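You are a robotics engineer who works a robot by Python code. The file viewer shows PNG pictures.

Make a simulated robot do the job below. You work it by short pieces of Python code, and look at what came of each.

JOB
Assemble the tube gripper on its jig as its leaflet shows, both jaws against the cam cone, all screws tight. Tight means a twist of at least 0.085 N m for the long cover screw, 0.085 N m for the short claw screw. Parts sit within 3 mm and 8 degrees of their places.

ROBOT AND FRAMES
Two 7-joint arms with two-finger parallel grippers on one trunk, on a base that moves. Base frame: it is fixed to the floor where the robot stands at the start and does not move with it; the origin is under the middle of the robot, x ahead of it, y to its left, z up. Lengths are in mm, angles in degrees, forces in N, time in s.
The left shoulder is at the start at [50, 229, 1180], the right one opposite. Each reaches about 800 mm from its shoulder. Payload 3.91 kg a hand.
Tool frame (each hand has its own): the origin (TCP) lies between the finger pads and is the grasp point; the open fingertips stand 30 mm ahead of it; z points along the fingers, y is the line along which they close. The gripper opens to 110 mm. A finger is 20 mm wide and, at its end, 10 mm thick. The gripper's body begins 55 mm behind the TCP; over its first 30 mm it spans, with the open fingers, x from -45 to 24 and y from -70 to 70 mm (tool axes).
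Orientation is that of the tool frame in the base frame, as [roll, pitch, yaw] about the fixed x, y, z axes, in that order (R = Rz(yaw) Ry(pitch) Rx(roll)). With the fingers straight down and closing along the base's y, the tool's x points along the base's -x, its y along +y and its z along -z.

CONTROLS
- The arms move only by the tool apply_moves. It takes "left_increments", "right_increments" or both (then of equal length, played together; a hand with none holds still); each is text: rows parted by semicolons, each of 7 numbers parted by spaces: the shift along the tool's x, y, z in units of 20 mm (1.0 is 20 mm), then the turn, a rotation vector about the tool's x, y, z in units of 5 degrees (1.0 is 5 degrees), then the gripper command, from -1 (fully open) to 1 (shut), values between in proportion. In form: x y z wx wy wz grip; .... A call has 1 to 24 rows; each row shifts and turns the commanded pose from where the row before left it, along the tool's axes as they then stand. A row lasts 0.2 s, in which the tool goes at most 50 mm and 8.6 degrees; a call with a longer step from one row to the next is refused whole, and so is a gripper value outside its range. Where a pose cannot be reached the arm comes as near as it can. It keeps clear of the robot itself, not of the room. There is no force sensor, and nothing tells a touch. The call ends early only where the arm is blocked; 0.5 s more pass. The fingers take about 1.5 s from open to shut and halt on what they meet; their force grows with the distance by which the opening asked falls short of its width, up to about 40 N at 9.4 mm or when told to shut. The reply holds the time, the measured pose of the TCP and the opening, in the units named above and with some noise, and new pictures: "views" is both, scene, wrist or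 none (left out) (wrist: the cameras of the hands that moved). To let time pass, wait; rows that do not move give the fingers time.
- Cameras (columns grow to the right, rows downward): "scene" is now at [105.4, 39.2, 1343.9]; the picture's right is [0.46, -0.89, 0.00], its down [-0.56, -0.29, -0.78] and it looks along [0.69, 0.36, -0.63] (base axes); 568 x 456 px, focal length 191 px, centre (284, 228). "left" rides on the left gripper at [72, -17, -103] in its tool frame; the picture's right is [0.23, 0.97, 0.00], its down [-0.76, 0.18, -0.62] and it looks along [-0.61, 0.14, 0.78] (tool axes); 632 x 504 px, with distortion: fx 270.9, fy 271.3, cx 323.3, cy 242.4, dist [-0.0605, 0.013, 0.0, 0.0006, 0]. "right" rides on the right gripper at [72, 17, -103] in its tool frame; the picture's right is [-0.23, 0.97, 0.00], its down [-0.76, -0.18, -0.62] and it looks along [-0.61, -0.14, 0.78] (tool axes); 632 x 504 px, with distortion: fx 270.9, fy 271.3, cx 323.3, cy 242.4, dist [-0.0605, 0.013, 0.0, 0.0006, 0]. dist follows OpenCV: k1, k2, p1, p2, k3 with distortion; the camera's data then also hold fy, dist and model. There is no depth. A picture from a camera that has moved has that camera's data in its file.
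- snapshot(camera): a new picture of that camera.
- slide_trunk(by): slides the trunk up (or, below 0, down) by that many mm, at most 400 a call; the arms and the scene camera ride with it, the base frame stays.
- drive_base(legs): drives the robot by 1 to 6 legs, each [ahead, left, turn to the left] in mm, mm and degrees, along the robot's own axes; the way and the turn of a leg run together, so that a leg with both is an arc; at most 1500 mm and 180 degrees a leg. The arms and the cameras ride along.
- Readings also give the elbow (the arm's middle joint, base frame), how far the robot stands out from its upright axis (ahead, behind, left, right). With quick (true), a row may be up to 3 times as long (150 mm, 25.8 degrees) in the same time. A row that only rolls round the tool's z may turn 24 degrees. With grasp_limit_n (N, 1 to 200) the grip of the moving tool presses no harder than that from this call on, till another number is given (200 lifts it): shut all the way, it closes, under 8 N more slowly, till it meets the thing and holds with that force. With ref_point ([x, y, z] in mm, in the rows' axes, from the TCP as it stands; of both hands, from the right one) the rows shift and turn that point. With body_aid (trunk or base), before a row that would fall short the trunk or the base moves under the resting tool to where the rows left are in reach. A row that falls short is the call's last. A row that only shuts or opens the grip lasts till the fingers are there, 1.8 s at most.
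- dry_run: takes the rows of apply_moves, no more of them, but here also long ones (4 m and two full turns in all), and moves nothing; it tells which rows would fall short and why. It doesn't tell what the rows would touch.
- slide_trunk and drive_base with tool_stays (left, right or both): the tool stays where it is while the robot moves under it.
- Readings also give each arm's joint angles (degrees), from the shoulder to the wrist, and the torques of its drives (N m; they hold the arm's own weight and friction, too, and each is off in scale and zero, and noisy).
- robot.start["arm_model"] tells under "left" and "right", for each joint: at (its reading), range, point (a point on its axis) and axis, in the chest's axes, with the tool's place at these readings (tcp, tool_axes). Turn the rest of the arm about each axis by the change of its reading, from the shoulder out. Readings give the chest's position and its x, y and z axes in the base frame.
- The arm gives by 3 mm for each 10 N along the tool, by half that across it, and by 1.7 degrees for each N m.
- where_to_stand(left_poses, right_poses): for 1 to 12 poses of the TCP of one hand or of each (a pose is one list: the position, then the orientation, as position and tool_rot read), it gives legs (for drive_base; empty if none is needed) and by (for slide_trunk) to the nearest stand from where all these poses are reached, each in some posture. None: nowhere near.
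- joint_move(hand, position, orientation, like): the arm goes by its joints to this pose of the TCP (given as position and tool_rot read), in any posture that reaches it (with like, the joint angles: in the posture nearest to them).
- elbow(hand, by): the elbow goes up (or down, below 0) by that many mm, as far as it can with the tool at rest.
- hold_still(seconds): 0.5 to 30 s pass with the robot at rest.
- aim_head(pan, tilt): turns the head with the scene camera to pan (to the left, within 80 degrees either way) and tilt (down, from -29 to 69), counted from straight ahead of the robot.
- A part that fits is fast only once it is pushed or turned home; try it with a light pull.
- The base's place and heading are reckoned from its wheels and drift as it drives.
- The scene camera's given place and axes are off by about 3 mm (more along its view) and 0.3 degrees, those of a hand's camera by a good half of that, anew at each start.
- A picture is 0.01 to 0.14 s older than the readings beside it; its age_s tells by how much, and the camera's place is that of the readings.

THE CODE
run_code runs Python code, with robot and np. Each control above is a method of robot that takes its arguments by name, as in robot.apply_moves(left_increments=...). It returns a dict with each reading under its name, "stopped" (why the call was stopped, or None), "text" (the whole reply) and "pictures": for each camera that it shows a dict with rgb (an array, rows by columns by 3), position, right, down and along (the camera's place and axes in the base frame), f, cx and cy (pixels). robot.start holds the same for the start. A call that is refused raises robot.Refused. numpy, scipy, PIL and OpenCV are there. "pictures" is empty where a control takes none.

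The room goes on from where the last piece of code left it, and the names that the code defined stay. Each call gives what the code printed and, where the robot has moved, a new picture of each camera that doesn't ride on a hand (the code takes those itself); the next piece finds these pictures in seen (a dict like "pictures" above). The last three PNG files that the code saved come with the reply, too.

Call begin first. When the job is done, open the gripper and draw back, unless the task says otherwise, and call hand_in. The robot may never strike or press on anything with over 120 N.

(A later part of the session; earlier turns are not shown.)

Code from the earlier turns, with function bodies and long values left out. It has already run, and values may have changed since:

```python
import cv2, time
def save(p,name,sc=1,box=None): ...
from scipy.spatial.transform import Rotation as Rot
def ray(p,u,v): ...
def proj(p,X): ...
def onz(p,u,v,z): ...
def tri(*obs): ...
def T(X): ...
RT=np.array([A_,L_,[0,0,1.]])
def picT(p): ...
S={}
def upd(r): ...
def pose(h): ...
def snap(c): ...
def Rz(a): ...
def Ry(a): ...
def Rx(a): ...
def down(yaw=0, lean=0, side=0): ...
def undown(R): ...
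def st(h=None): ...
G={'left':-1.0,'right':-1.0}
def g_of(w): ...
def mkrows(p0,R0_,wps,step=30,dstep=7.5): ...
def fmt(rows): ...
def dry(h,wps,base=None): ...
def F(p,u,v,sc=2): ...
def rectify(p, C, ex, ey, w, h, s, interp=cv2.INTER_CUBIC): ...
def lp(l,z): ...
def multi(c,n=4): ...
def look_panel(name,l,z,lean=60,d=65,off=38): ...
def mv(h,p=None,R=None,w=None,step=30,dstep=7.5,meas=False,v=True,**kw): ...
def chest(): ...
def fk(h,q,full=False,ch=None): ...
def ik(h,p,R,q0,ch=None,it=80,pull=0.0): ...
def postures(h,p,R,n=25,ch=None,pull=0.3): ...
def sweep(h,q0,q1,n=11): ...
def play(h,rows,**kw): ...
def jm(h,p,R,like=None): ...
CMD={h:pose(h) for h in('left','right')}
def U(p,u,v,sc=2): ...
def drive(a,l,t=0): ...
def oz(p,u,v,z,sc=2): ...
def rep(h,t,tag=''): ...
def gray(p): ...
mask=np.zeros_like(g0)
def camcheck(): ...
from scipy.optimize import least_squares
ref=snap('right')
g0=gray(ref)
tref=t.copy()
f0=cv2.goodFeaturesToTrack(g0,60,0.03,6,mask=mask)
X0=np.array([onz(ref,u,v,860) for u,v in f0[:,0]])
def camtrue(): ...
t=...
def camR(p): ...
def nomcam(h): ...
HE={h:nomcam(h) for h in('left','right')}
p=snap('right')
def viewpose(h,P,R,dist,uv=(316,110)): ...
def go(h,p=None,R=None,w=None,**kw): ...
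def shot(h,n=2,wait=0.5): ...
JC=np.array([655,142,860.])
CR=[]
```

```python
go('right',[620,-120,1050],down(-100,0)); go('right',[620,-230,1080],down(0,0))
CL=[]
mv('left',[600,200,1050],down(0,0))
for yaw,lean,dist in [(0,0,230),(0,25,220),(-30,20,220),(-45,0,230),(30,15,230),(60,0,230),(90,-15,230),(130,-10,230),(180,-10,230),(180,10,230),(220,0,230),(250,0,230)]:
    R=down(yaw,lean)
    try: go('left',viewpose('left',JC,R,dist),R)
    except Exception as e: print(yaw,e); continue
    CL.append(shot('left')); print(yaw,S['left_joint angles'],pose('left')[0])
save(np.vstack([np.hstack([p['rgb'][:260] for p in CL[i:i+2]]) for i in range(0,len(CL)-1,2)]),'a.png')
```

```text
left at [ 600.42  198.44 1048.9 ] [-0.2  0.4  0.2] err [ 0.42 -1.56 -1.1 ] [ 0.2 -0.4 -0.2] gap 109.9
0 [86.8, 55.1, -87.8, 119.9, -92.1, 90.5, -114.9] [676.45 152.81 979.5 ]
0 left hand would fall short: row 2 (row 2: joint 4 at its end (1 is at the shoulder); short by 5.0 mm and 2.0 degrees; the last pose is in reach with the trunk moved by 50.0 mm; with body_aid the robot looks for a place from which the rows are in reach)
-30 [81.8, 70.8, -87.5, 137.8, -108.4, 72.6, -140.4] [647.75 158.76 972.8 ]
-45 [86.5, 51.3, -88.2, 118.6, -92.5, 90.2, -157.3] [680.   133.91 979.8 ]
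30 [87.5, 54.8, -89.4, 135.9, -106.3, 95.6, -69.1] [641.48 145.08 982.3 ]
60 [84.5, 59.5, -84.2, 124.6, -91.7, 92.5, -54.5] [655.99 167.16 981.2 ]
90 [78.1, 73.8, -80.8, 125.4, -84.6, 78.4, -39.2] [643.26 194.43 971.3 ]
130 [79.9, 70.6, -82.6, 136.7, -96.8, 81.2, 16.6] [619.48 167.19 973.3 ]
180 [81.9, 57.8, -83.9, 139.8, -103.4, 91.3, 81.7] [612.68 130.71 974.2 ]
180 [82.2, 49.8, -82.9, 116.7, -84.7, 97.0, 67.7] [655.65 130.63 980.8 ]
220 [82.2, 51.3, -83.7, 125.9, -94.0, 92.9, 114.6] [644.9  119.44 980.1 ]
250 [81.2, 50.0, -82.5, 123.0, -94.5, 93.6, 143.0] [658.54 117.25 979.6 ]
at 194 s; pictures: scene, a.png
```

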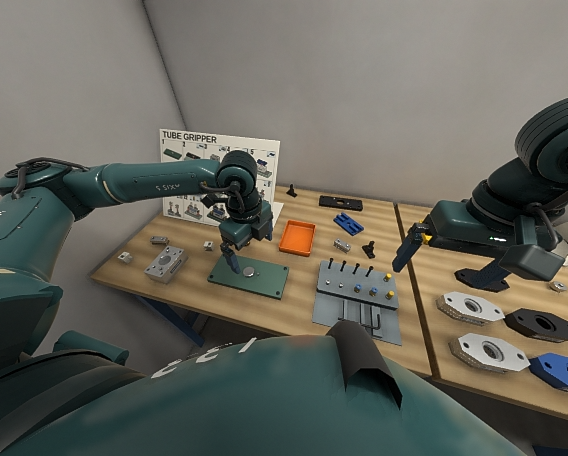

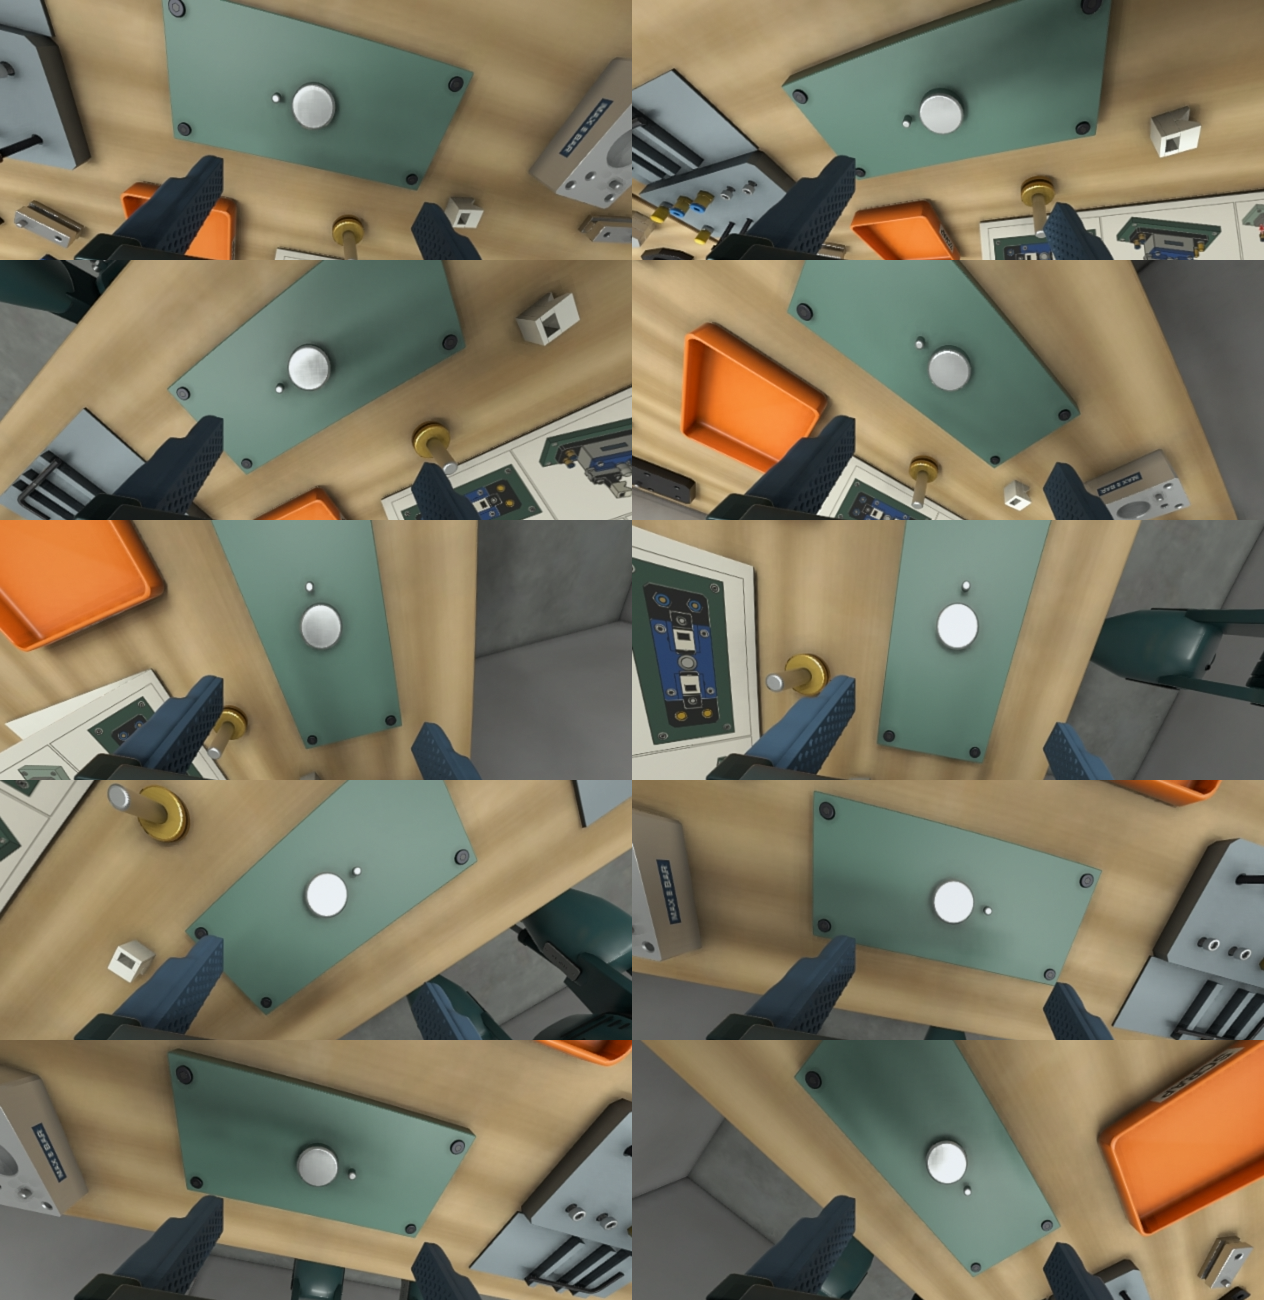

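```python
lib=r'''
from scipy.ndimage import map_coordinates
from scipy.sparse import lil_matrix
NOM={h:nomcam(h) for h in('left','right')}
def rv(v): return Rot.from_rotvec(np.radians(v)).as_matrix()
def setcam(p,pos,Rc):
    p['position']=np.array(pos,float); p['right'],p['down'],p['along']=Rc[:,0].copy(),Rc[:,1].copy(),Rc[:,2].copy(); return p
def tcp_prior(p):
    c,Rc=NOM[p['h']]; gp,gR=p['given']; t,R=p['tcp']
    R2=Rot.from_matrix(gR@Rc.T); Rm=Rot.concatenate([R2,Rot.from_matrix(R)]).mean().as_matrix()
    return (t+gp-Rm@c)/2,Rm
def cam_from(p,t,R,he=None):
    c,Rc=he or HE[p['h']]; return setcam(p,t+R@c,R@Rc)
def tcp_of(p):
    c,Rc=HE[p['h']]; R=camR(p)@Rc.T; return p['position']-R@c,R
def handmask(p,dil=3):
    q=setcam(dict(p),*HE[p['h']]); m=np.zeros(p['rgb'].shape[:2],np.uint8); g=p['gap']/2
    for s in(-1,1):
        for pts in ([(x,s*(g+y),z) for x in(-10.5,10.5) for y,z in((-.5,30.5),(10.5,30.5),(-.5,-50),(12,-50))],[(x,s*(g+y),z) for x in(-10.5,10.5) for y,z in((0,8),(17,5),(0,-50),(18,-50))],[(x,s*(g+y),z) for x in(-15,15) for y,z in((0,-42),(22,-42),(0,-60),(22,-60))]):
            cv2.fillConvexPoly(m,cv2.convexHull(proj(q,pts).round().astype(np.int32)),1)
    e=proj(q,[(25,y,-54) for y in np.linspace(-72,72,9)]).round().astype(np.int32)
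    cv2.fillPoly(m,[np.vstack([[[0,e[0,1]+60]],e,[[632,e[-1,1]+60],[632,504],[0,504]]]).astype(np.int32)],1)
    return cv2.dilate(m,np.ones((2*dil+1,2*dil+1),np.uint8))
def seg(a,b,n=None,trim=0.06):
    a=np.array(a,float);b=np.array(b,float); n=n or 12
    return a+(b-a)*np.linspace(trim,1-trim,n)[:,None]
def circ(c,r,n=20,a0=0,a1=360):
    a=np.radians(np.linspace(a0,a1,n,endpoint=(a1-a0<360))); return np.array(c,float)+r*np.stack([np.cos(a),np.sin(a),0*a],1)
def arc(c,r,cam,near=True,n=12,half=75):
    a=np.degrees(np.arctan2(cam[1]-c[1],cam[0]-c[0]))+(0 if near else 180); return circ(c,r,n,a-half,a+half)
def sil(c,r,z0,z1,cam,n=8):
    d=np.array(cam[:2])-c[:2]; D=np.linalg.norm(d); a=np.arctan2(d[1],d[0]); b=np.arccos(min(r/D,.999))
    return [seg([c[0]+r*np.cos(a+s*b),c[1]+r*np.sin(a+s*b),z0],[c[0]+r*np.cos(a+s*b),c[1]+r*np.sin(a+s*b),z1],n) for s in(-1,1)]
def rect(lx,ly,z,n=12,c=(0,0),trim=.06):
    P=[(c[0]-lx/2,c[1]-ly/2,z),(c[0]+lx/2,c[1]-ly/2,z),(c[0]+lx/2,c[1]+ly/2,z),(c[0]-lx/2,c[1]+ly/2,z)]
    return [seg(P[i],P[(i+1)%4],n,trim) for i in range(4)]
def hide(L,cond): return L*np.nan if cond else L
def placed(fn):
    # fn(par,cam_local)->polylines in the part frame; par has x,y,z,yaw and maybe rx,ry
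    def m(par,cam):
        R=Rz(par['yaw'])@rv([par.get('rx',0),par.get('ry',0),0]); t=np.array([par['x'],par['y'],par['z']])
        return [L@R.T+t for L in fn(par,R.T@(cam-t))]
    return m
def occl(X,cam,boxes):
    # boxes: (centre,R,half); True where the line of sight passes a box
    o=np.zeros(len(X),bool)
    for c,R,hf in boxes:
        a=(X-c)@R; d=(cam-c)@R-a
        with np.errstate(all='ignore'):
            t1=(-np.array(hf)-a)/d; t2=(np.array(hf)-a)/d
            lo=np.minimum(t1,t2).max(1); hi=np.maximum(t1,t2).min(1); o|=(hi>np.maximum(lo,1e-3))&(lo<1)
    return o
def assoc(p,lines,r,thr=4,boxes=(),usemask=True):
    if 'flt' not in p: p['flt']=cv2.GaussianBlur(np.sqrt(p['rgb'].astype(np.float32)/255)*255,(0,0),.5); p['mask']=handmask(p)
    X=np.vstack(lines); bad=np.isnan(X).any(1); X=np.nan_to_num(X)
    uv=proj(p,X); tg=[];i=0
    for L in lines: tg.append(np.gradient(uv[i:i+len(L)],axis=0)); i+=len(L)
    tg=np.vstack(tg); tg/=np.linalg.norm(tg,axis=1)[:,None]+1e-9; nr=np.stack([-tg[:,1],tg[:,0]],1)
    H,W=p['mask'].shape; zc=(X-p['position'])@p['along']; rr=np.linalg.norm(X-p['position'],axis=1)
    ok=~bad&(zc>.4*rr)&(uv[:,0]>3)&(uv[:,0]<W-4)&(uv[:,1]>3)&(uv[:,1]<H-4)
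    if usemask: ok[ok]&=p['mask'][uv[ok,1].round().astype(int),uv[ok,0].round().astype(int)]==0
    if len(boxes): ok&=~occl(X,p['position'],boxes)
    idx=np.where(ok)[0]
    if not len(idx): return idx,uv[idx],nr[idx]
    s=np.arange(-r-1,r+1.01,.25); pr=0
    for k in(-.8,0,.8):
        Q=uv[idx,None]+nr[idx,None]*s[:,None]+k*tg[idx,None]
        pr=pr+cv2.remap(p['flt'],Q[...,0].astype(np.float32),Q[...,1].astype(np.float32),cv2.INTER_CUBIC,borderMode=cv2.BORDER_REPLICATE)/3
    g=np.linalg.norm(pr[:,4:]-pr[:,:-4],axis=2)/1.73; s=s[2:-2]
    pk=(g[:,1:-1]>=g[:,:-2])&(g[:,1:-1]>g[:,2:]); sc=np.where(pk,g[:,1:-1]*np.exp(-.5*(s[1:-1]/(.7*r))**2),0)
    j=sc.argmax(1)+1; k=np.arange(len(idx)); a,b,c=g[k,j-1],g[k,j],g[k,j+1]
    off=s[j]+.25*np.clip(.5*(a-c)/(a-2*b+c-1e-9),-1,1); good=(sc.max(1)>0)&(b>thr)
    return idx[good],(uv[idx]+nr[idx]*off[:,None])[good],nr[idx][good]
def fit(pics,model,par,free,rads=(5,3,2,1.5),poses=False,he=(),prior=None,boxes=(),thr=4,sp=.45,sr=.12,v=True,usemask=True):
    par=dict(par); free=free.split() if isinstance(free,str) else list(free); nf=len(free); n=len(pics); he=list(he)
    x=np.r_[[par[k] for k in free],np.zeros(6*n if poses else 0),np.zeros(6*len(he))].astype(float); x0=x.copy()
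    base=[tcp_prior(p) for p in pics] if poses else None; HE0=dict(HE)
    def hes(x):
        out=dict(HE0)
        for j,h in enumerate(he):
            d=x[nf+6*n+6*j:][:6]; out[h]=(HE0[h][0]+d[:3],rv(d[3:])@HE0[h][1])
        return out
    def setup(x):
        pr=dict(par); pr.update(zip(free,x[:nf]))
        if poses:
            hh=hes(x)
            for i,p in enumerate(pics):
                d=x[nf+6*i:nf+6*i+6]; cam_from(p,base[i][0]+d[:3],rv(d[3:])@base[i][1],hh[p['h']])
        return pr
    for r in rads:
        pr=setup(x); A=[assoc(p,model(pr,p['position']),r,thr,boxes,usemask) for p in pics]
        def edge(x):
            pr=setup(x)
            return [np.nan_to_num(((proj(p,np.vstack(model(pr,p['position']))[a[0]])-a[1])*a[2]).sum(1)) if len(a[0]) else np.zeros(0) for p,a in zip(pics,A)]
        c=max(.35,r/5)
        def res(x):
            e=np.concatenate(edge(x)); e=np.sign(e)*c*np.sqrt(np.log1p((e/c)**2))/.6; out=[e]
            if poses: out.append((x[nf:nf+6*n].reshape(-1,6)/([sp]*3+[sr]*3)).ravel())
            if he: out.append((x[nf+6*n:].reshape(-1,6)/([2.]*3+[.3]*3)).ravel())
            out.append(np.array([(x[i]-x0[i])/(prior or {}).get(k,30.) for i,k in enumerate(free)]))
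            return np.concatenate(out)
        kw={}
        if poses and n>3:
            ne=sum(len(a[0]) for a in A); Sp=np.zeros((len(res(x)),len(x)),bool); Sp[:ne,:nf]=1; Sp[:ne,nf+6*n:]=1; i=0
            for j,a in enumerate(A): Sp[i:i+len(a[0]),nf+6*j:nf+6*j+6]=1; i+=len(a[0])
            m=len(x)-nf; Sp[ne:ne+m,nf:]=np.eye(m); Sp[ne+m:,:nf]=np.eye(nf)
            groups=[[i] for i in range(nf)]+[[nf+6*j+k for j in range(n)] for k in range(6)]+[[i] for i in range(nf+6*n,len(x))]
        else: Sp=None; groups=[[i] for i in range(len(x))]
        def jac(x):
            r0=res(x); J=np.zeros((len(r0),len(x)))
            for g in groups:
                y=x.copy(); y[g]+=1e-3; d=(res(y)-r0)/1e-3
                for i in g: J[:,i]=d if Sp is None else d*Sp[:,i]
            return J
        sol=least_squares(res,x,jac=jac,max_nfev=12,xtol=1e-5); x=sol.x
    E=edge(x); pr=setup(x); HE.update(hes(x))
    for p,a in zip(pics,A): p['assoc']=a
    if v:
        sd=np.sqrt(np.diag(np.linalg.inv(sol.jac.T@sol.jac)))
        print(' '.join('%s=%.2f(%.2f)'%(k,pr[k],sd[i]) for i,k in enumerate(free)),'| n',[len(e) for e in E],'med px',np.round([np.median(np.abs(e)) if len(e) else 0 for e in E],2))
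        if he: print('hand-eye',x[nf+6*n:].reshape(-1,6),'sd',sd[nf+6*n:].reshape(-1,6))
        if poses and v>1: print(x[nf:nf+6*n].reshape(-1,6))
    return pr
def view(p,C,half=40,size=600,lines=(),gain=1.0,up=(0,0,1),dots=True):
    # a virtual long lens aimed at C, upright; half: half width in mm at C
    C=np.array(C,float); d=C-p['position']; D=np.linalg.norm(d); d/=D
    ex=np.cross(d,up); ex/=np.linalg.norm(ex); ey=np.cross(d,ex)
    hw,hh=(half,half) if np.isscalar(half) else half; s=size/(2*hw)
    im=rectify(p,C,ex,ey,2*hw+1e-6,2*hh+1e-6,s)
    if gain!=1: im=(255*(im/255.)**(1/gain)).astype(np.uint8)
    im=np.ascontiguousarray(im); cols=[(255,0,0),(0,255,255),(255,0,255),(255,255,0)]
    for k,grp in enumerate(lines):
        for L in grp:
            Y=np.atleast_2d(L)-p['position']; Y=Y[~np.isnan(Y).any(1)]; uv=np.stack([Y@ex,Y@ey],1)/(Y@d)[:,None]*D*s+[im.shape[1]/2-.5,im.shape[0]/2-.5]
            for u,v_ in uv:
                if abs(u)<5000 and abs(v_)<5000: cv2.circle(im,(int(u*16),int(v_*16)),22,cols[k%4],-1,cv2.LINE_AA,4)
    return im
def top(p,C,w=100,h=100,s=6,grid=10,gain=1.0,yaw=0):
    # seen from above: ahead is up, left is left; ticks every grid mm from C
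    ex=Rz(yaw)@[0,-1,0]; ey=Rz(yaw)@[-1,0,0]
    im=rectify(p,C,ex,ey,w,h,s)
    if gain!=1: im=(255*(im/255.)**(1/gain)).astype(np.uint8)
    im=np.ascontiguousarray(im)
    if grid:
        for i in range(-int(w/2/grid),int(w/2/grid)+1):
            for j in range(-int(h/2/grid),int(h/2/grid)+1):
                cv2.circle(im,(int(round(w*s/2-.5+i*grid*s)),int(round(h*s/2-.5+j*grid*s))),3 if i==j==0 else 1,(255,0,0),-1)
    return im
def grid(ims,n,name='a.png'):
    H=max(i.shape[0] for i in ims);W=max(i.shape[1] for i in ims)
    ims=[np.pad(i,((0,H-i.shape[0]+2),(0,W-i.shape[1]+2),(0,0))) for i in ims]
    while len(ims)%n: ims.append(ims[0]*0)
    save(np.vstack([np.hstack(ims[i:i+n]) for i in range(0,len(ims),n)]),name)
'''
open('lib1.py','w').write(lib); exec(lib)
for p in CL+CR: cam_from(p,*tcp_prior(p))
grid([top(p,[655,142,858],240,130,2.6) for p in (CL[0],CL[1],CL[7],CL[8],CR[0],CR[6])],2)
```

```text
at 194 s; pictures: a.png
```

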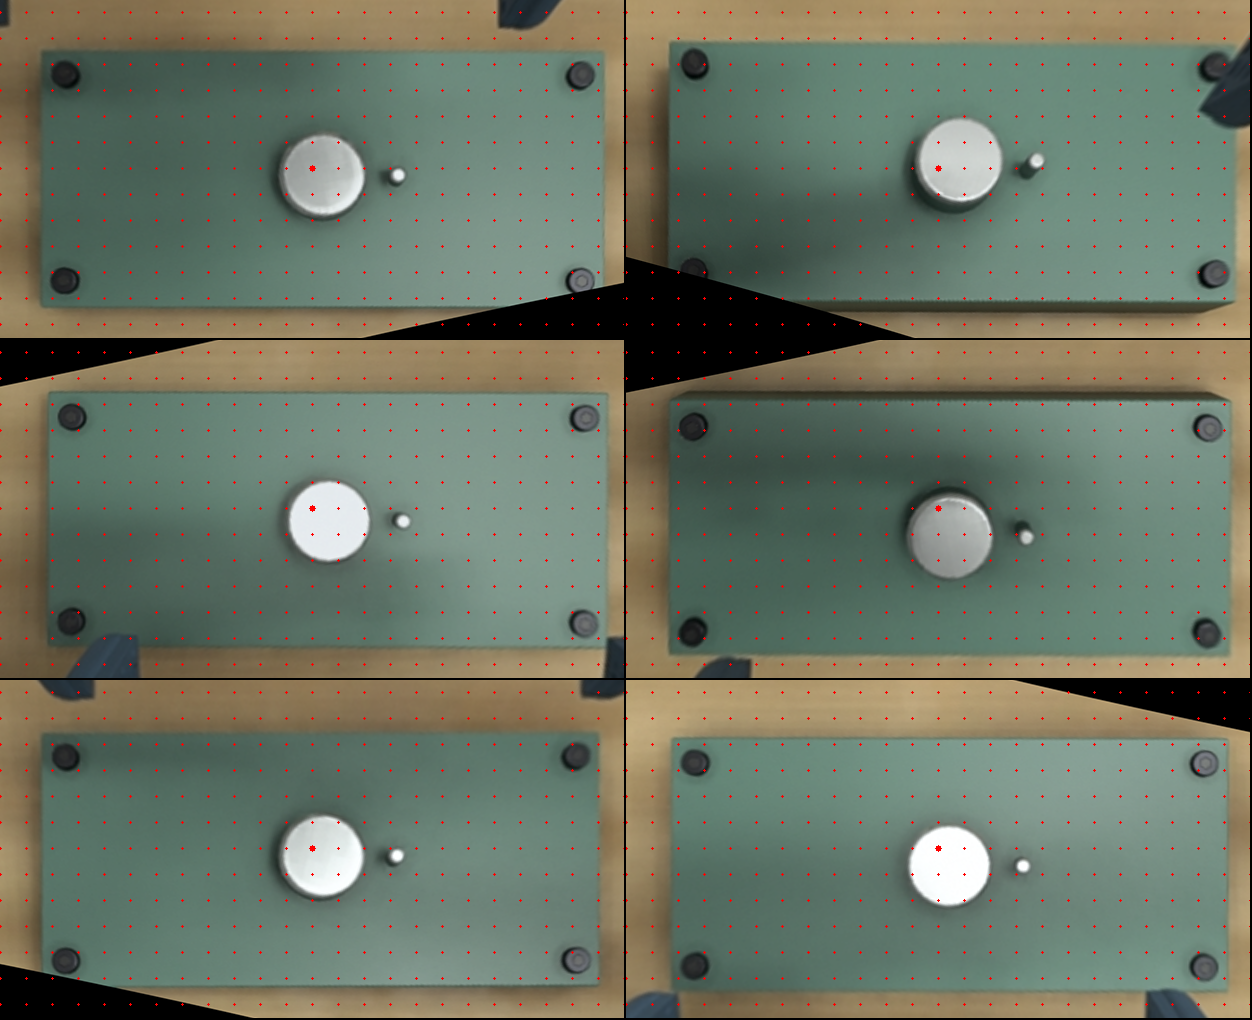

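```python
def jig_(q,cam):
    L=rect(q['W'],q['L'],0,24,trim=.03)
    for sx in(-1,1):
        for sy in(-1,1):
            c=np.array([sx*q['bx'],sy*q['by'],0.]); L+=[arc(c+[0,0,q['bh']],q['br'],cam,False,7,85),arc(c,q['br'],cam,True,7,85)]
    if q.get('boss',1): L+=[arc(np.array([0,0,q['h']]),q['r'],cam,False,16,100)]
    return L
jigm=placed(jig_)
JIG=dict(x=651.,y=137.3,z=859.,yaw=0.,W=97.,L=215.,bx=39.3,by=98.5,bh=1.5,br=5.3,h=6.,r=15.5)
t0=time.time()
JIG=fit(CL+CR,jigm,JIG,'x y z yaw W L bx by bh br h r',rads=(7,5,3,2,1.5),poses=True,he=('left','right'),v=2)
print(time.time()-t0)
grid([view(p,[JIG['x'],JIG['y'],JIG['z']],(125,70),620,[jigm(JIG,p['position'])],up=(1,0,0)) for p in (CL[0],CL[1],CL[8],CR[1])],2)
```

```text
x=649.92(0.14) y=137.70(0.13) z=866.06(0.68) yaw=-0.15(0.16) W=94.57(0.65) L=208.04(1.43) bx=37.72(0.26) by=94.53(0.65) bh=2.56(0.15) br=4.74(0.05) h=8.21(0.23) r=14.12(0.12) | n [156, 136, 126, 131, 107, 107, 120, 160, 165, 131, 109, 160, 161, 150, 107, 120, 142, 164] med px [0.16 0.13 0.19 0.12 0.2  0.21 0.16 0.3  0.16 0.19 0.19 0.18 0.15 0.14 0.18 0.17 0.22 0.18]
hand-eye [[-1.19 -0.21  0.45  0.09  0.   -0.05]
 [ 0.02 -0.45 -1.38  0.06  0.04  0.18]] sd [[0.46 0.36 1.35 0.07 0.08 0.16]
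 [0.49 0.42 1.36 0.08 0.08 0.16]]
[[-0.51  0.4  -0.44  0.04  0.04 -0.12]
 [-0.04 -0.1  -0.75 -0.05 -0.04  0.04]
 [ 0.1  -0.35  0.6  -0.08  0.02 -0.08]
 [-0.78  0.6   0.16  0.13  0.11  0.  ]
 [-0.12  0.12 -0.4   0.01  0.03  0.13]
 [ 0.15  0.15 -0.66  0.02 -0.02  0.16]
 [-0.19  0.45 -0.04  0.05  0.03  0.03]
 [-0.21  0.73  0.62  0.07 -0.02  0.06]
 [-0.07 -0.21  0.26 -0.1   0.02 -0.05]
 [ 0.13  0.08  0.11  0.   -0.05 -0.01]
 [-0.45  0.16  0.27  0.01  0.04 -0.02]
 [ 0.26 -0.44 -0.   -0.06 -0.04 -0.1 ]
 [ 0.25 -0.13  0.61 -0.08 -0.01  0.01]
 [ 0.19 -0.74  0.1  -0.03  0.01 -0.05]
 [ 0.25  0.34  0.18  0.02 -0.05 -0.11]
 [ 0.09 -0.6   0.07 -0.14 -0.02 -0.01]
 [ 0.66 -0.08 -0.29 -0.03 -0.11  0.02]
 [ 0.58 -0.19 -0.32 -0.06 -0.07  0.16]]
22.94263195991516
at 194 s; pictures: a.png
```

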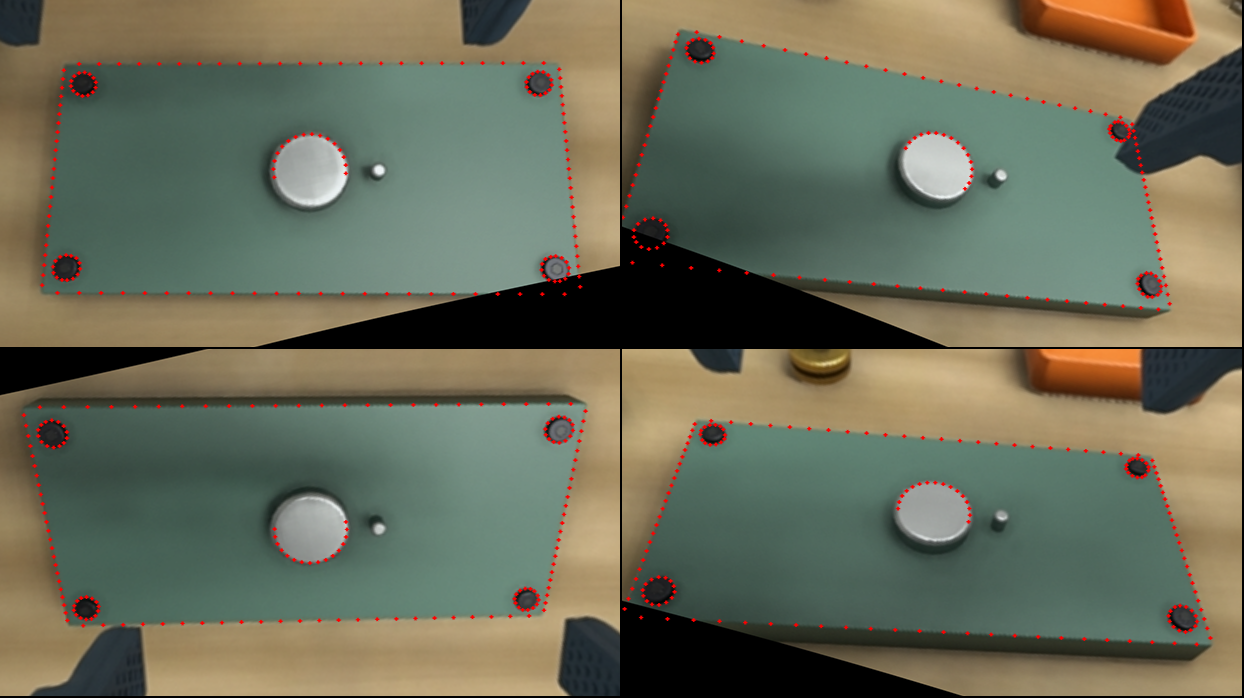

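```python
JC=np.array([650,137.7,866.])
go('left',[650,150,1050],down(130,0))
for yaw,lean,dist,uv in [(130,0,400,(316,110)),(90,20,380,(316,110)),(0,0,400,(316,110)),(0,0,300,(130,60)),(0,0,300,(500,80)),(0,0,190,(316,110)),(-30,-20,200,(316,110)),(40,35,220,(316,110))]:
    R=down(yaw,lean)
    try: go('left',viewpose('left',JC,R,dist,uv),R)
    except Exception as e: print(yaw,str(e)[:90]); continue
    CL.append(shot('left'))
go('left',[600,250,1080],down(0,0)); go('left',[560,350,1100],down(0,0))
for yaw,lean,dist,uv in [(30,15,380,(316,110)),(45,35,330,(316,110)),(45,40,220,(316,110)),(0,0,330,(520,90)),(0,0,260,(520,60))]:
    R=down(yaw,lean)
    try: go('right',viewpose('right',JC,R,dist,uv),R)
    except Exception as e: print(yaw,str(e)[:90]); continue
    CR.append(shot('right'))
go('right',[620,-230,1080],down(0,0))
JIG=fit(CL+CR,jigm,JIG,'x y z yaw W L bx by bh br h r',rads=(5,3,2,1.5),poses=True,he=('left','right'),v=2)
print({h:HE[h][0] for h in HE})
```

```text
Traceback (most recent call last):
  File "code31", line 9, in <module>
    go('left',[600,250,1080],down(0,0)); go('left',[560,350,1100],down(0,0))
    ~~^^^^^^^^^^^^^^^^^^^^^^^^^^^^^^^^^
  File "code27", line 16, in go
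    if 'every row is in reach' not in tx: raise Exception(tx)
                                          ^^^^^^^^^^^^^^^^^^^
Exception: left hand would fall short: row 1, 2, 3 (row 1: joint 4 at its end (1 is at the shoulder); short by 45.0 mm and 14.0 degrees; another posture of the arm reaches the last pose; with body_aid the robot looks for a place from which the rows are in reach)
at 218 s; pictures: scene
```

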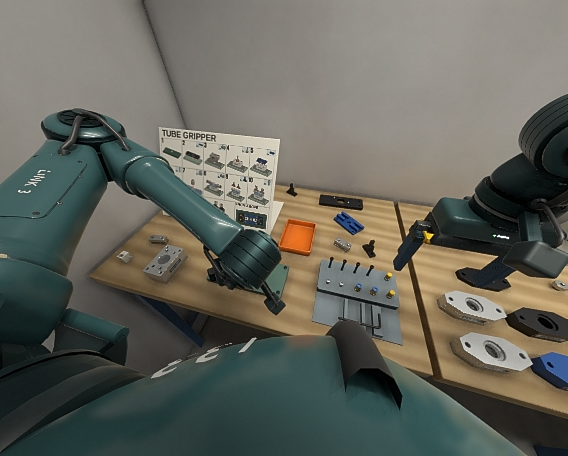

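```python
go('left',[680,170,1030],down(0,0)); go('left',[620,350,1100],down(0,0)); st('left')
for yaw,lean,dist,uv in [(30,15,380,(316,110)),(45,35,330,(316,110)),(45,40,220,(316,110)),(0,0,330,(520,90)),(0,0,260,(520,60))]:
    R=down(yaw,lean)
    try: go('right',viewpose('right',JC,R,dist,uv),R)
    except Exception as e: print(yaw,str(e)[:90]); continue
    CR.append(shot('right'))
go('right',[640,-230,1080],down(0,0))
for p in CL+CR: cam_from(p,*tcp_prior(p))
JIG=fit(CL+CR,jigm,JIG,'x y z yaw W L bx by bh br h r',rads=(5,3,2,1.5),poses=True,he=('left','right'),v=2)
print({h:HE[h][0] for h in HE})
```

```text
left [ 619.04  350.87 1098.6 ] [-0.   0.3 -0.3] gap 109.9 q [114.6, 88.6, -94.3, 118.3, -79.5, 107.1, -148.2] elb [ 364.57  482.25 1192.3 ]
x=649.89(0.11) y=137.66(0.11) z=865.74(0.39) yaw=-0.28(0.08) W=95.20(0.12) L=209.27(0.25) bx=37.93(0.05) by=95.00(0.12) bh=2.76(0.09) br=4.73(0.03) h=8.38(0.13) r=14.22(0.05) | n [156, 137, 126, 131, 107, 107, 120, 160, 165, 131, 109, 168, 168, 168, 129, 146, 138, 129, 131, 161, 162, 150, 107, 120, 142, 164, 167, 168, 151, 136, 103] med px [0.19 0.14 0.16 0.1  0.2  0.19 0.16 0.3  0.15 0.17 0.19 0.22 0.2  0.13 0.14 0.19 0.19 0.15 0.12 0.22 0.14 0.13 0.17 0.18 0.22 0.18 0.1  0.11 0.2
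 0.14 0.1 ]
hand-eye [[ 0.42  0.57 -0.95  0.06 -0.01  0.16]
 [ 0.36  0.25 -0.78  0.06 -0.04  0.14]] sd [[0.25 0.24 0.48 0.05 0.05 0.08]
 [0.31 0.29 0.49 0.06 0.07 0.08]]
[[-0.46  0.21 -0.45  0.03  0.03 -0.1 ]
 [-0.19 -0.32 -0.77 -0.06 -0.05  0.06]
 [ 0.07 -0.51  0.54 -0.11  0.02 -0.08]
 [-0.71  0.46  0.19  0.1   0.09  0.02]
 [ 0.06  0.09 -0.36 -0.    0.01  0.14]
 [ 0.31  0.23 -0.66  0.03 -0.04  0.16]
 [-0.19  0.63 -0.07  0.05  0.02  0.05]
 [-0.29  0.85  0.56  0.08 -0.02  0.08]
 [-0.05 -0.09  0.26 -0.08  0.04 -0.02]
 [-0.    0.09  0.1   0.01 -0.03  0.01]
 [-0.61  0.13  0.34  0.02  0.06 -0.  ]
 [ 0.16 -0.27 -0.06 -0.1  -0.07  0.03]
 [-0.38 -0.11 -0.38 -0.01  0.13  0.06]
 [ 0.06  0.05  0.21  0.04 -0.01 -0.05]
 [ 0.01  0.01  0.2  -0.09  0.01 -0.02]
 [ 0.31  0.42 -0.21  0.11 -0.09 -0.08]
 [-1.    0.3   0.44  0.01  0.07 -0.04]
 [ 0.65  0.37 -0.41 -0.02 -0.11 -0.03]
 [ 0.12 -0.14  0.04  0.02  0.01 -0.02]
 [ 0.26 -0.32  0.12 -0.03 -0.04 -0.1 ]
 [ 0.09 -0.05  0.67 -0.07 -0.01  0.03]
 [ 0.01 -0.71  0.17 -0.03  0.02 -0.03]
 [ 0.33  0.35  0.1   0.01 -0.07 -0.08]
 [ 0.2  -0.66  0.13 -0.14 -0.04 -0.  ]
 [ 0.75 -0.21 -0.24 -0.06 -0.12  0.03]
 [ 0.52 -0.3  -0.21 -0.1  -0.07  0.15]
 [ 0.07 -0.16  0.28  0.01 -0.01 -0.01]
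 [ 0.21  0.19 -0.13  0.03  0.01  0.01]
 [ 0.49 -0.01  0.07  0.05 -0.11 -0.09]
 [-0.47 -0.03 -0.03  0.09  0.11 -0.03]
 [ 0.08 -0.17 -0.34 -0.12 -0.    0.01]]
{'left': array([  71.23,  -16.64, -103.5 ]), 'right': array([  72.38,   16.8 , -105.17])}
at 234 s; pictures: scene
```

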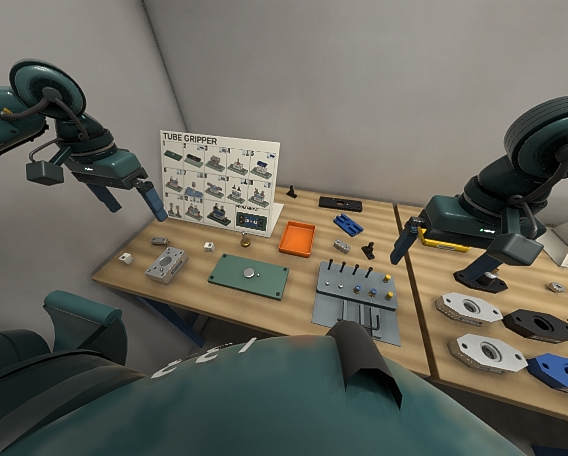

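```python
def bpose(p,R): return [float(x) for x in RT.T@np.array(p,float)]+[float(x) for x in Rot.from_matrix(RT.T@R).as_euler('xyz',degrees=True)]
def wts(h,poses):
    r=robot.where_to_stand(**{h+'_poses':[bpose(*p) for p in poses]}); print(r['text'][:400])
wts('right',[([1050,-93,882],down(90,0))])
wts('right',[([1050,-93,882],down(0,20))])
wts('left',[([1070,110,890],down(0,20))])
wts('right',[([1075,305,880],down(70,50))])
wts('left',[([1075,305,880],down(0,0))])
go('right',[640,-330,1000],down(-20,-20))
go('right',[560,-400,1000],down(-45,-70)); pa=shot('right'); cam_from(pa,*tcp_prior(pa))
go('right',[590,-270,1020],down(-20,-65)); pb=shot('right'); cam_from(pb,*tcp_prior(pb))
save(pa,'a.png',1.5,(0,0,632,330)); save(pb,'b.png',1.5,(0,0,632,330)); st('right')
```

```text
legs: [[0.0, 0.0, 60.0]]
by: -100.0
legs: [[0.0, 0.0, 60.0]]
by: -100.0
legs: [[0.0, 75.0, 0.0], [0.0, 0.0, -60.0]]
by: -100.0
legs: [[0.0, 225.0, 0.0], [0.0, 0.0, 60.0]]
by: -200.0
legs: [[0.0, 225.0, 0.0], [0.0, 0.0, -60.0]]
by: -100.0
right at [ 561.58 -400.53  996.  ] [-44.7 -70.4   0. ] err [ 1.58 -0.53 -4.  ] [0.28 0.28 0.3 ] gap 110.3
right [ 590.86 -273.6  1020.5 ] [-19.8 -65.3   0.3] gap 110.3 q [84.3, 53.7, -97.7, 97.5, -36.0, 107.6, -112.5] elb [ 529.58 -523.62 1162.5 ]
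at 241 s; pictures: scene, a.png, b.png
```

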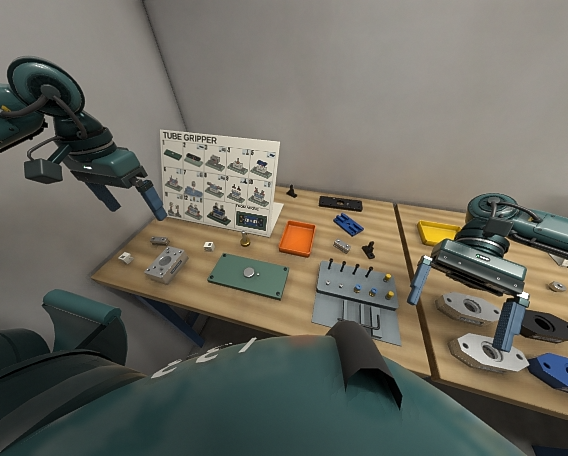

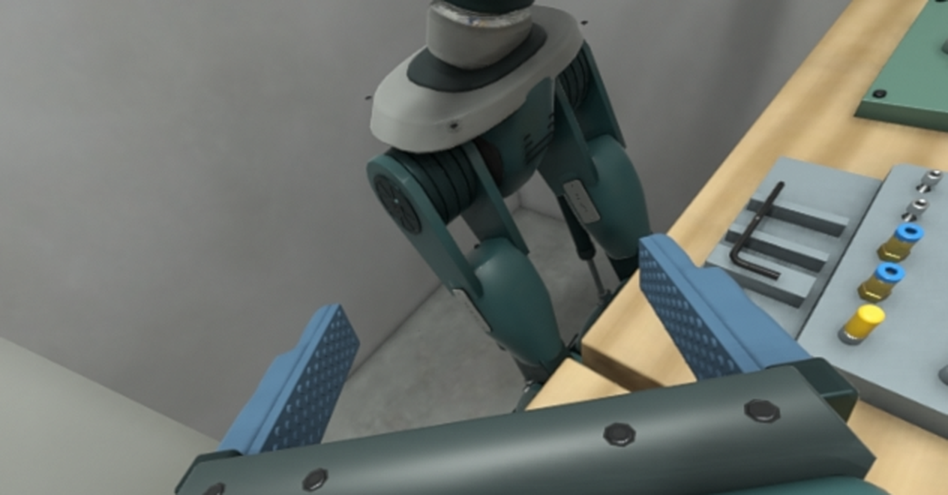

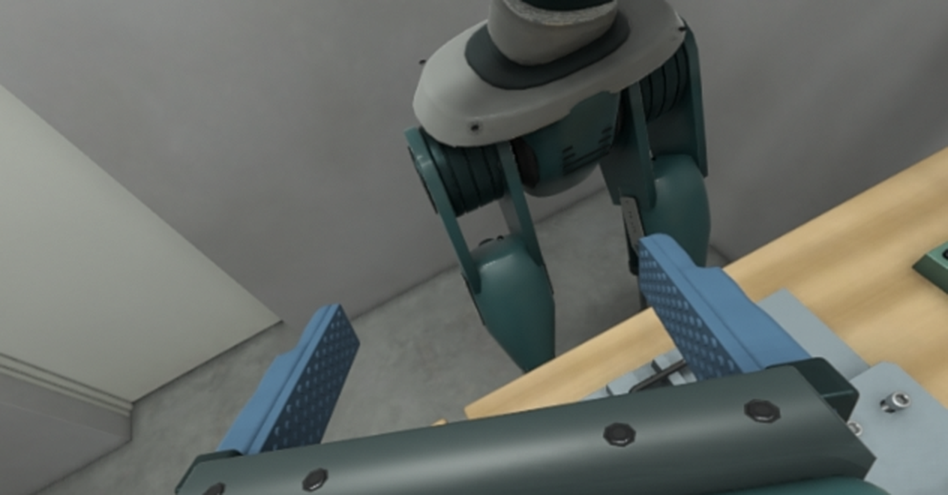

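```python
ch=chest()[0]
for n_,a,b in [('sensor',(453,126),(475,127)),('Rnub',(368,98),(422,62)),('Lnub',(585,23),(683,28)),('front slot',(552,112),(607,130)),('thightop',(497,243),(506,235)),('hipdisc',(394,203),(423,180))]:
    X,e=tri(U(pa,*a,1.5),U(pb,*b,1.5)); print(n_,X-[ch[0],ch[1],0],e)
go('right',[640,-330,1050],down(-20,-20)); go('right',[640,-250,1100],down(0,0))
```

```text
sensor [   1.06 -117.04  887.34] [array([-0.2, -0.3]), array([0.2, 0.3])]
Rnub [-139.68 -117.89  897.99] [array([-0.2, -0.3]), array([0.1, 0.3])]
Lnub [  5.79 122.22 887.17] [array([-0.4, -0.7]), array([0.2, 0.9])]
front slot [ 22.87  21.94 830.63] [array([0.3, 0.4]), array([-0.2, -0.5])]
thightop [  15.37 -115.12  735.94] [array([-2.4, -3.2]), array([1.4, 3.9])]
hipdisc [ -81.42 -175.95  803.88] [array([0.7, 0.7]), array([-0.5, -0.8])]
at 245 s; pictures: scene
```

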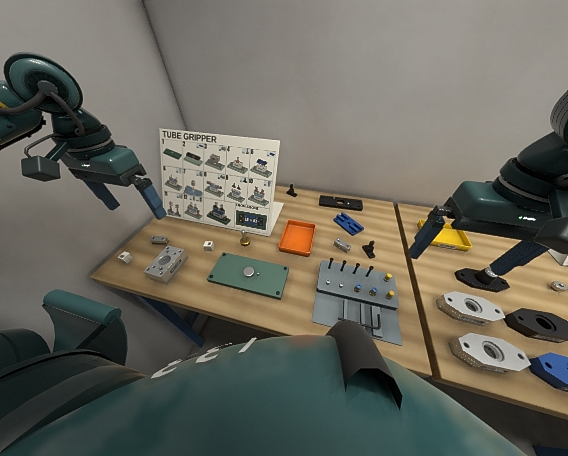

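```python
def look(h,P,views,uv=(316,110)):
    out=[]
    for yaw,lean,dist in views:
        R=down(yaw,lean); t=viewpose(h,P,R,dist,uv)
        try: go(h,t,R)
        except Exception as e: print(yaw,lean,str(e)[:100]); continue
        p=shot(h); cam_from(p,*tcp_prior(p)); out.append(p)
    return out
BP=look('left',[625,385,885],[(0,0,200),(30,0,200),(75,15,200),(75,45,210),(130,10,200),(180,0,200)])
st('left')
grid([view(p,[620,388,875],(80,60),620,up=(1,0,0.3)) for p in BP],2)
```

```text
left [597.95 372.18 974.6 ] [179.9   0.1  -0.2] gap 109.9 q [85.9, 97.4, -88.6, 122.8, -91.0, 87.6, 25.9] elb [ 318.24  487.5  1176.5 ]
at 257 s; pictures: scene, a.png
```

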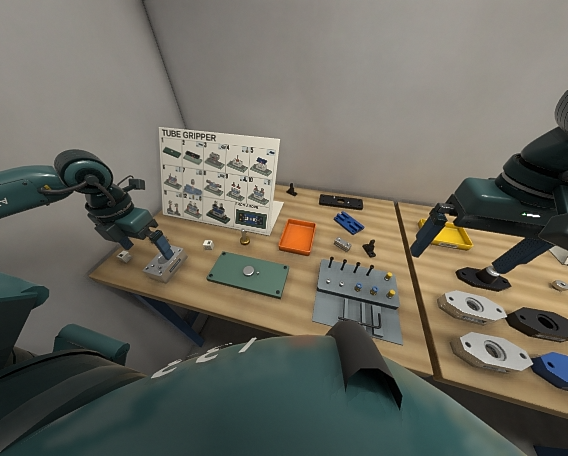

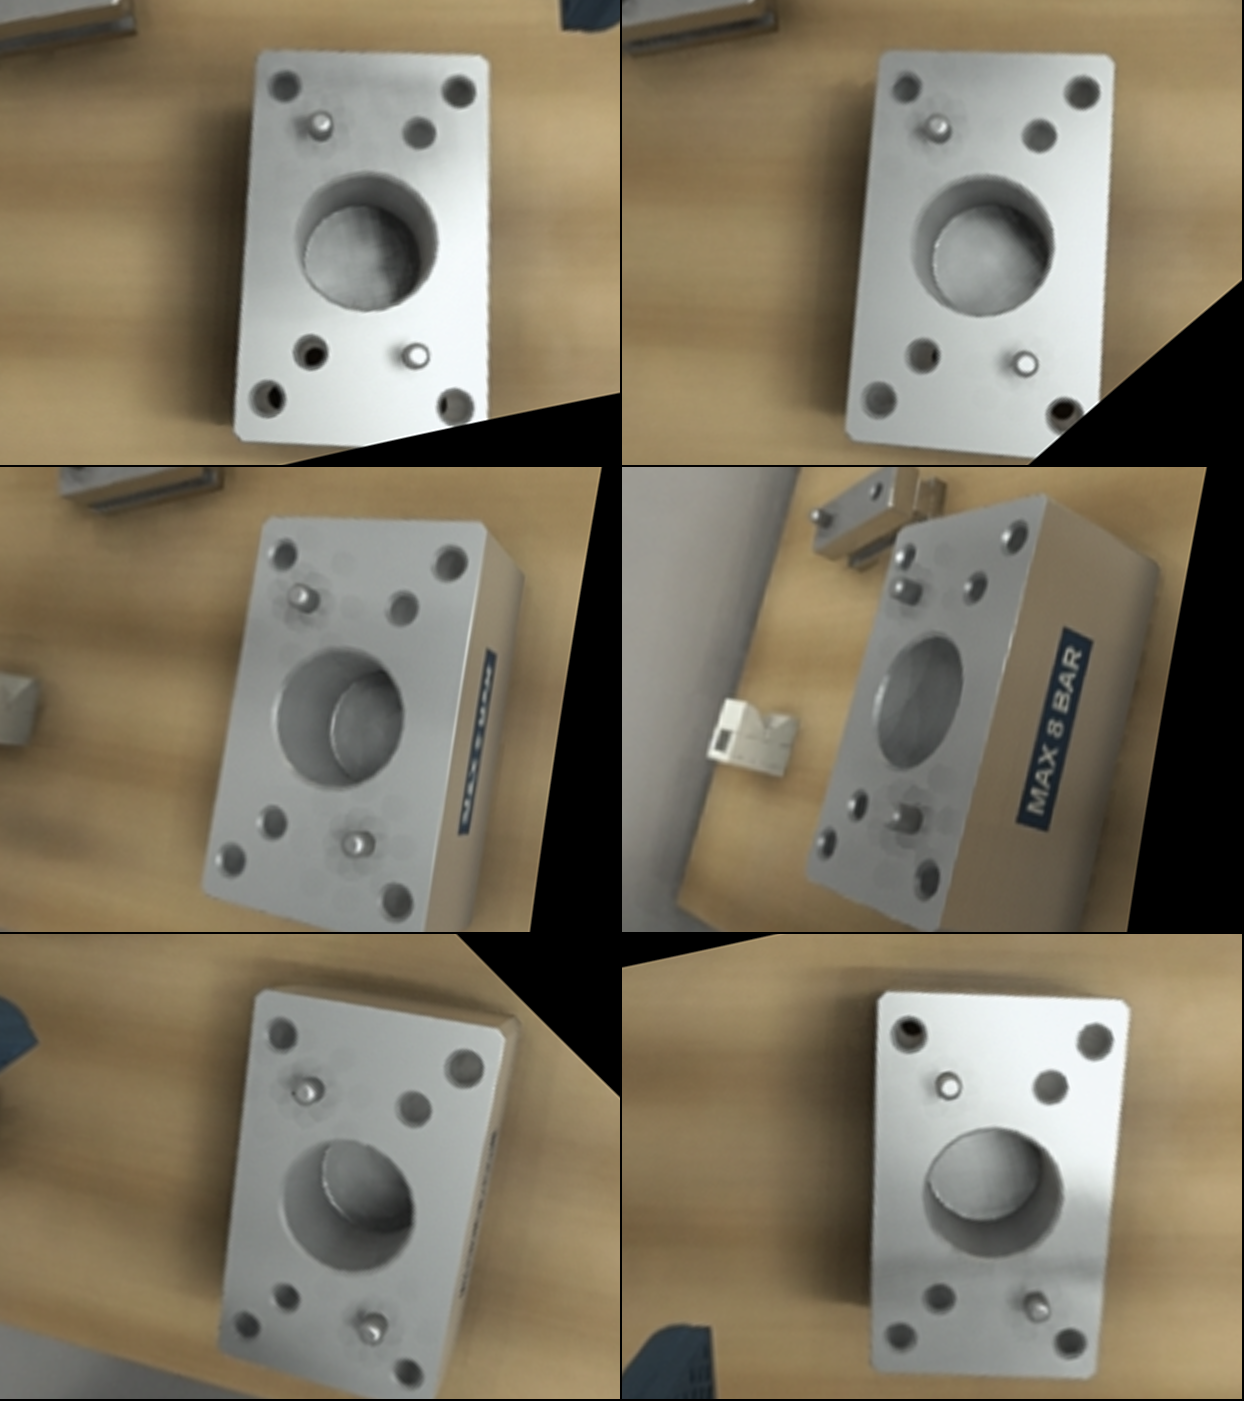

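```python
def boxlines(W,L,z0,z1,cam,n=14,c=(0,0),trim=.07,vert=True,ch=0.):
    out=rect(W,L,z1,n,c,trim); vis=[cam[1]-c[1]<-L/2-3,cam[0]-c[0]>W/2+3,cam[1]-c[1]>L/2+3,cam[0]-c[0]<-W/2-3]
    out+=[hide(l,not v) for l,v in zip(rect(W,L,z0,n,c,trim),vis)]
    if vert:
        P=[(-1,-1),(1,-1),(1,1),(-1,1)]
        for i,(sx,sy) in enumerate(P):
            x,y=c[0]+sx*(W/2-ch),c[1]+sy*(L/2-ch); out.append(hide(seg((x,y,z0),(x,y,z1),6,.15),vis[i]==vis[i-1]))
    return out
def body_(q,cam):   # origin: centre of the top face
    L=boxlines(q['W'],q['L'],-q['H'],0,cam,ch=.8)+[circ((0,0,0),q['rb'],28)]
    L+=[circ((sx*q['sx'],sy*q['sy'],0),q['rs'],10) for sx in(-1,1) for sy in(-1,1)]
    L+=[circ((s*q['px'],s*q['py'],0),q['rp'],10) for s in(-1,1)]
    return L
bodym=placed(body_)
P0=np.mean([onz(p,*proj(p,[620,388,875])[0],895) for p in BP[:1]],0)
def vpix(p,C,half,size,u,v,up=(0,0,1)):
    # a pixel of view() back to the picture
    C=np.array(C,float); d=C-p['position']; d/=np.linalg.norm(d); ex=np.cross(d,up); ex/=np.linalg.norm(ex); ey=np.cross(d,ex)
    hw,hh=(half,half) if np.isscalar(half) else half; s=size/(2*hw)
    return (p,*proj(p,C+ex*((u+.5)/s-hw)+ey*((v+.5)/s-hh))[0])
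obs=lambda i,u,v: vpix(BP[i],[620,388,875],(80,60),620,u-622*(i%2),v-467*(i//2),(1,0,.3))
a,e=tri(obs(0,459,91),obs(2,450,562),obs(3,1014,537),obs(5,1094,1041)); print(a,e)
b,e=tri(obs(0,268,399),obs(2,230,860),obs(3,826,843),obs(5,900,1336)); print(b,e)
BODY=dict(x=(a+b)[0]/2,y=(a+b)[1]/2,z=a[2],yaw=np.degrees(np.arctan2(*(b-a)[1::-1]))-np.degrees(np.arctan2(37.7,21.2)),W=57.8,L=95.6,H=42,rb=16.5,sx=21.2,sy=37.7,rs=4,px=12,py=27,rp=4); print(BODY)
BODY=fit(BP,bodym,BODY,'x y z yaw W L H rb sx sy rs px py rp',poses=True)
grid([view(p,[BODY['x'],BODY['y'],880],(70,60),500,[bodym(BODY,p['position'])],up=(1,0,0.3)) for p in BP[2:4]],2,'b.png')
go('left',[640,370,1010],down(90,0))
PP=look('left',[670,470,870],[(90,15,230),(45,10,220),(0,5,230)])
grid([p['rgb'][:280][::-1,::-1] for p in PP],2)
```

```text
[652.86 350.65 889.47] [array([-0.5,  0.1]), array([-0.1,  0.9]), array([-0.4, -0.8]), array([-0.5,  0.7])]
[578.31 396.35 889.45] [array([-0.7,  0.6]), array([-0.7,  0.1]), array([ 0.1, -0.6]), array([-0.8,  1.1])]
{'x': np.float64(615.5809244241177), 'y': np.float64(373.49679788102696), 'z': np.float64(889.4711215924215), 'yaw': np.float64(87.84249306038046), 'W': 57.8, 'L': 95.6, 'H': 42, 'rb': 16.5, 'sx': 21.2, 'sy': 37.7, 'rs': 4, 'px': 12, 'py': 27, 'rp': 4}
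x=615.42(0.20) y=373.73(0.23) z=889.26(0.47) yaw=87.99(0.07) W=58.05(0.16) L=95.62(0.25) H=41.44(0.27) rb=16.94(0.06) sx=21.61(0.08) sy=38.08(0.11) rs=4.10(0.04) px=12.08(0.07) py=27.04(0.09) rp=4.00(0.04) | n [132, 134, 155, 155, 182, 160] med px [0.1  0.08 0.19 0.24 0.25 0.15]
left at [661.36 456.79 993.3 ] [89.8 14.8  0.1] err [ 3.11 -2.35  1.01] [-0.2   0.1  -0.17] gap 109.9
at 266 s; pictures: scene, b.png, a.png
```

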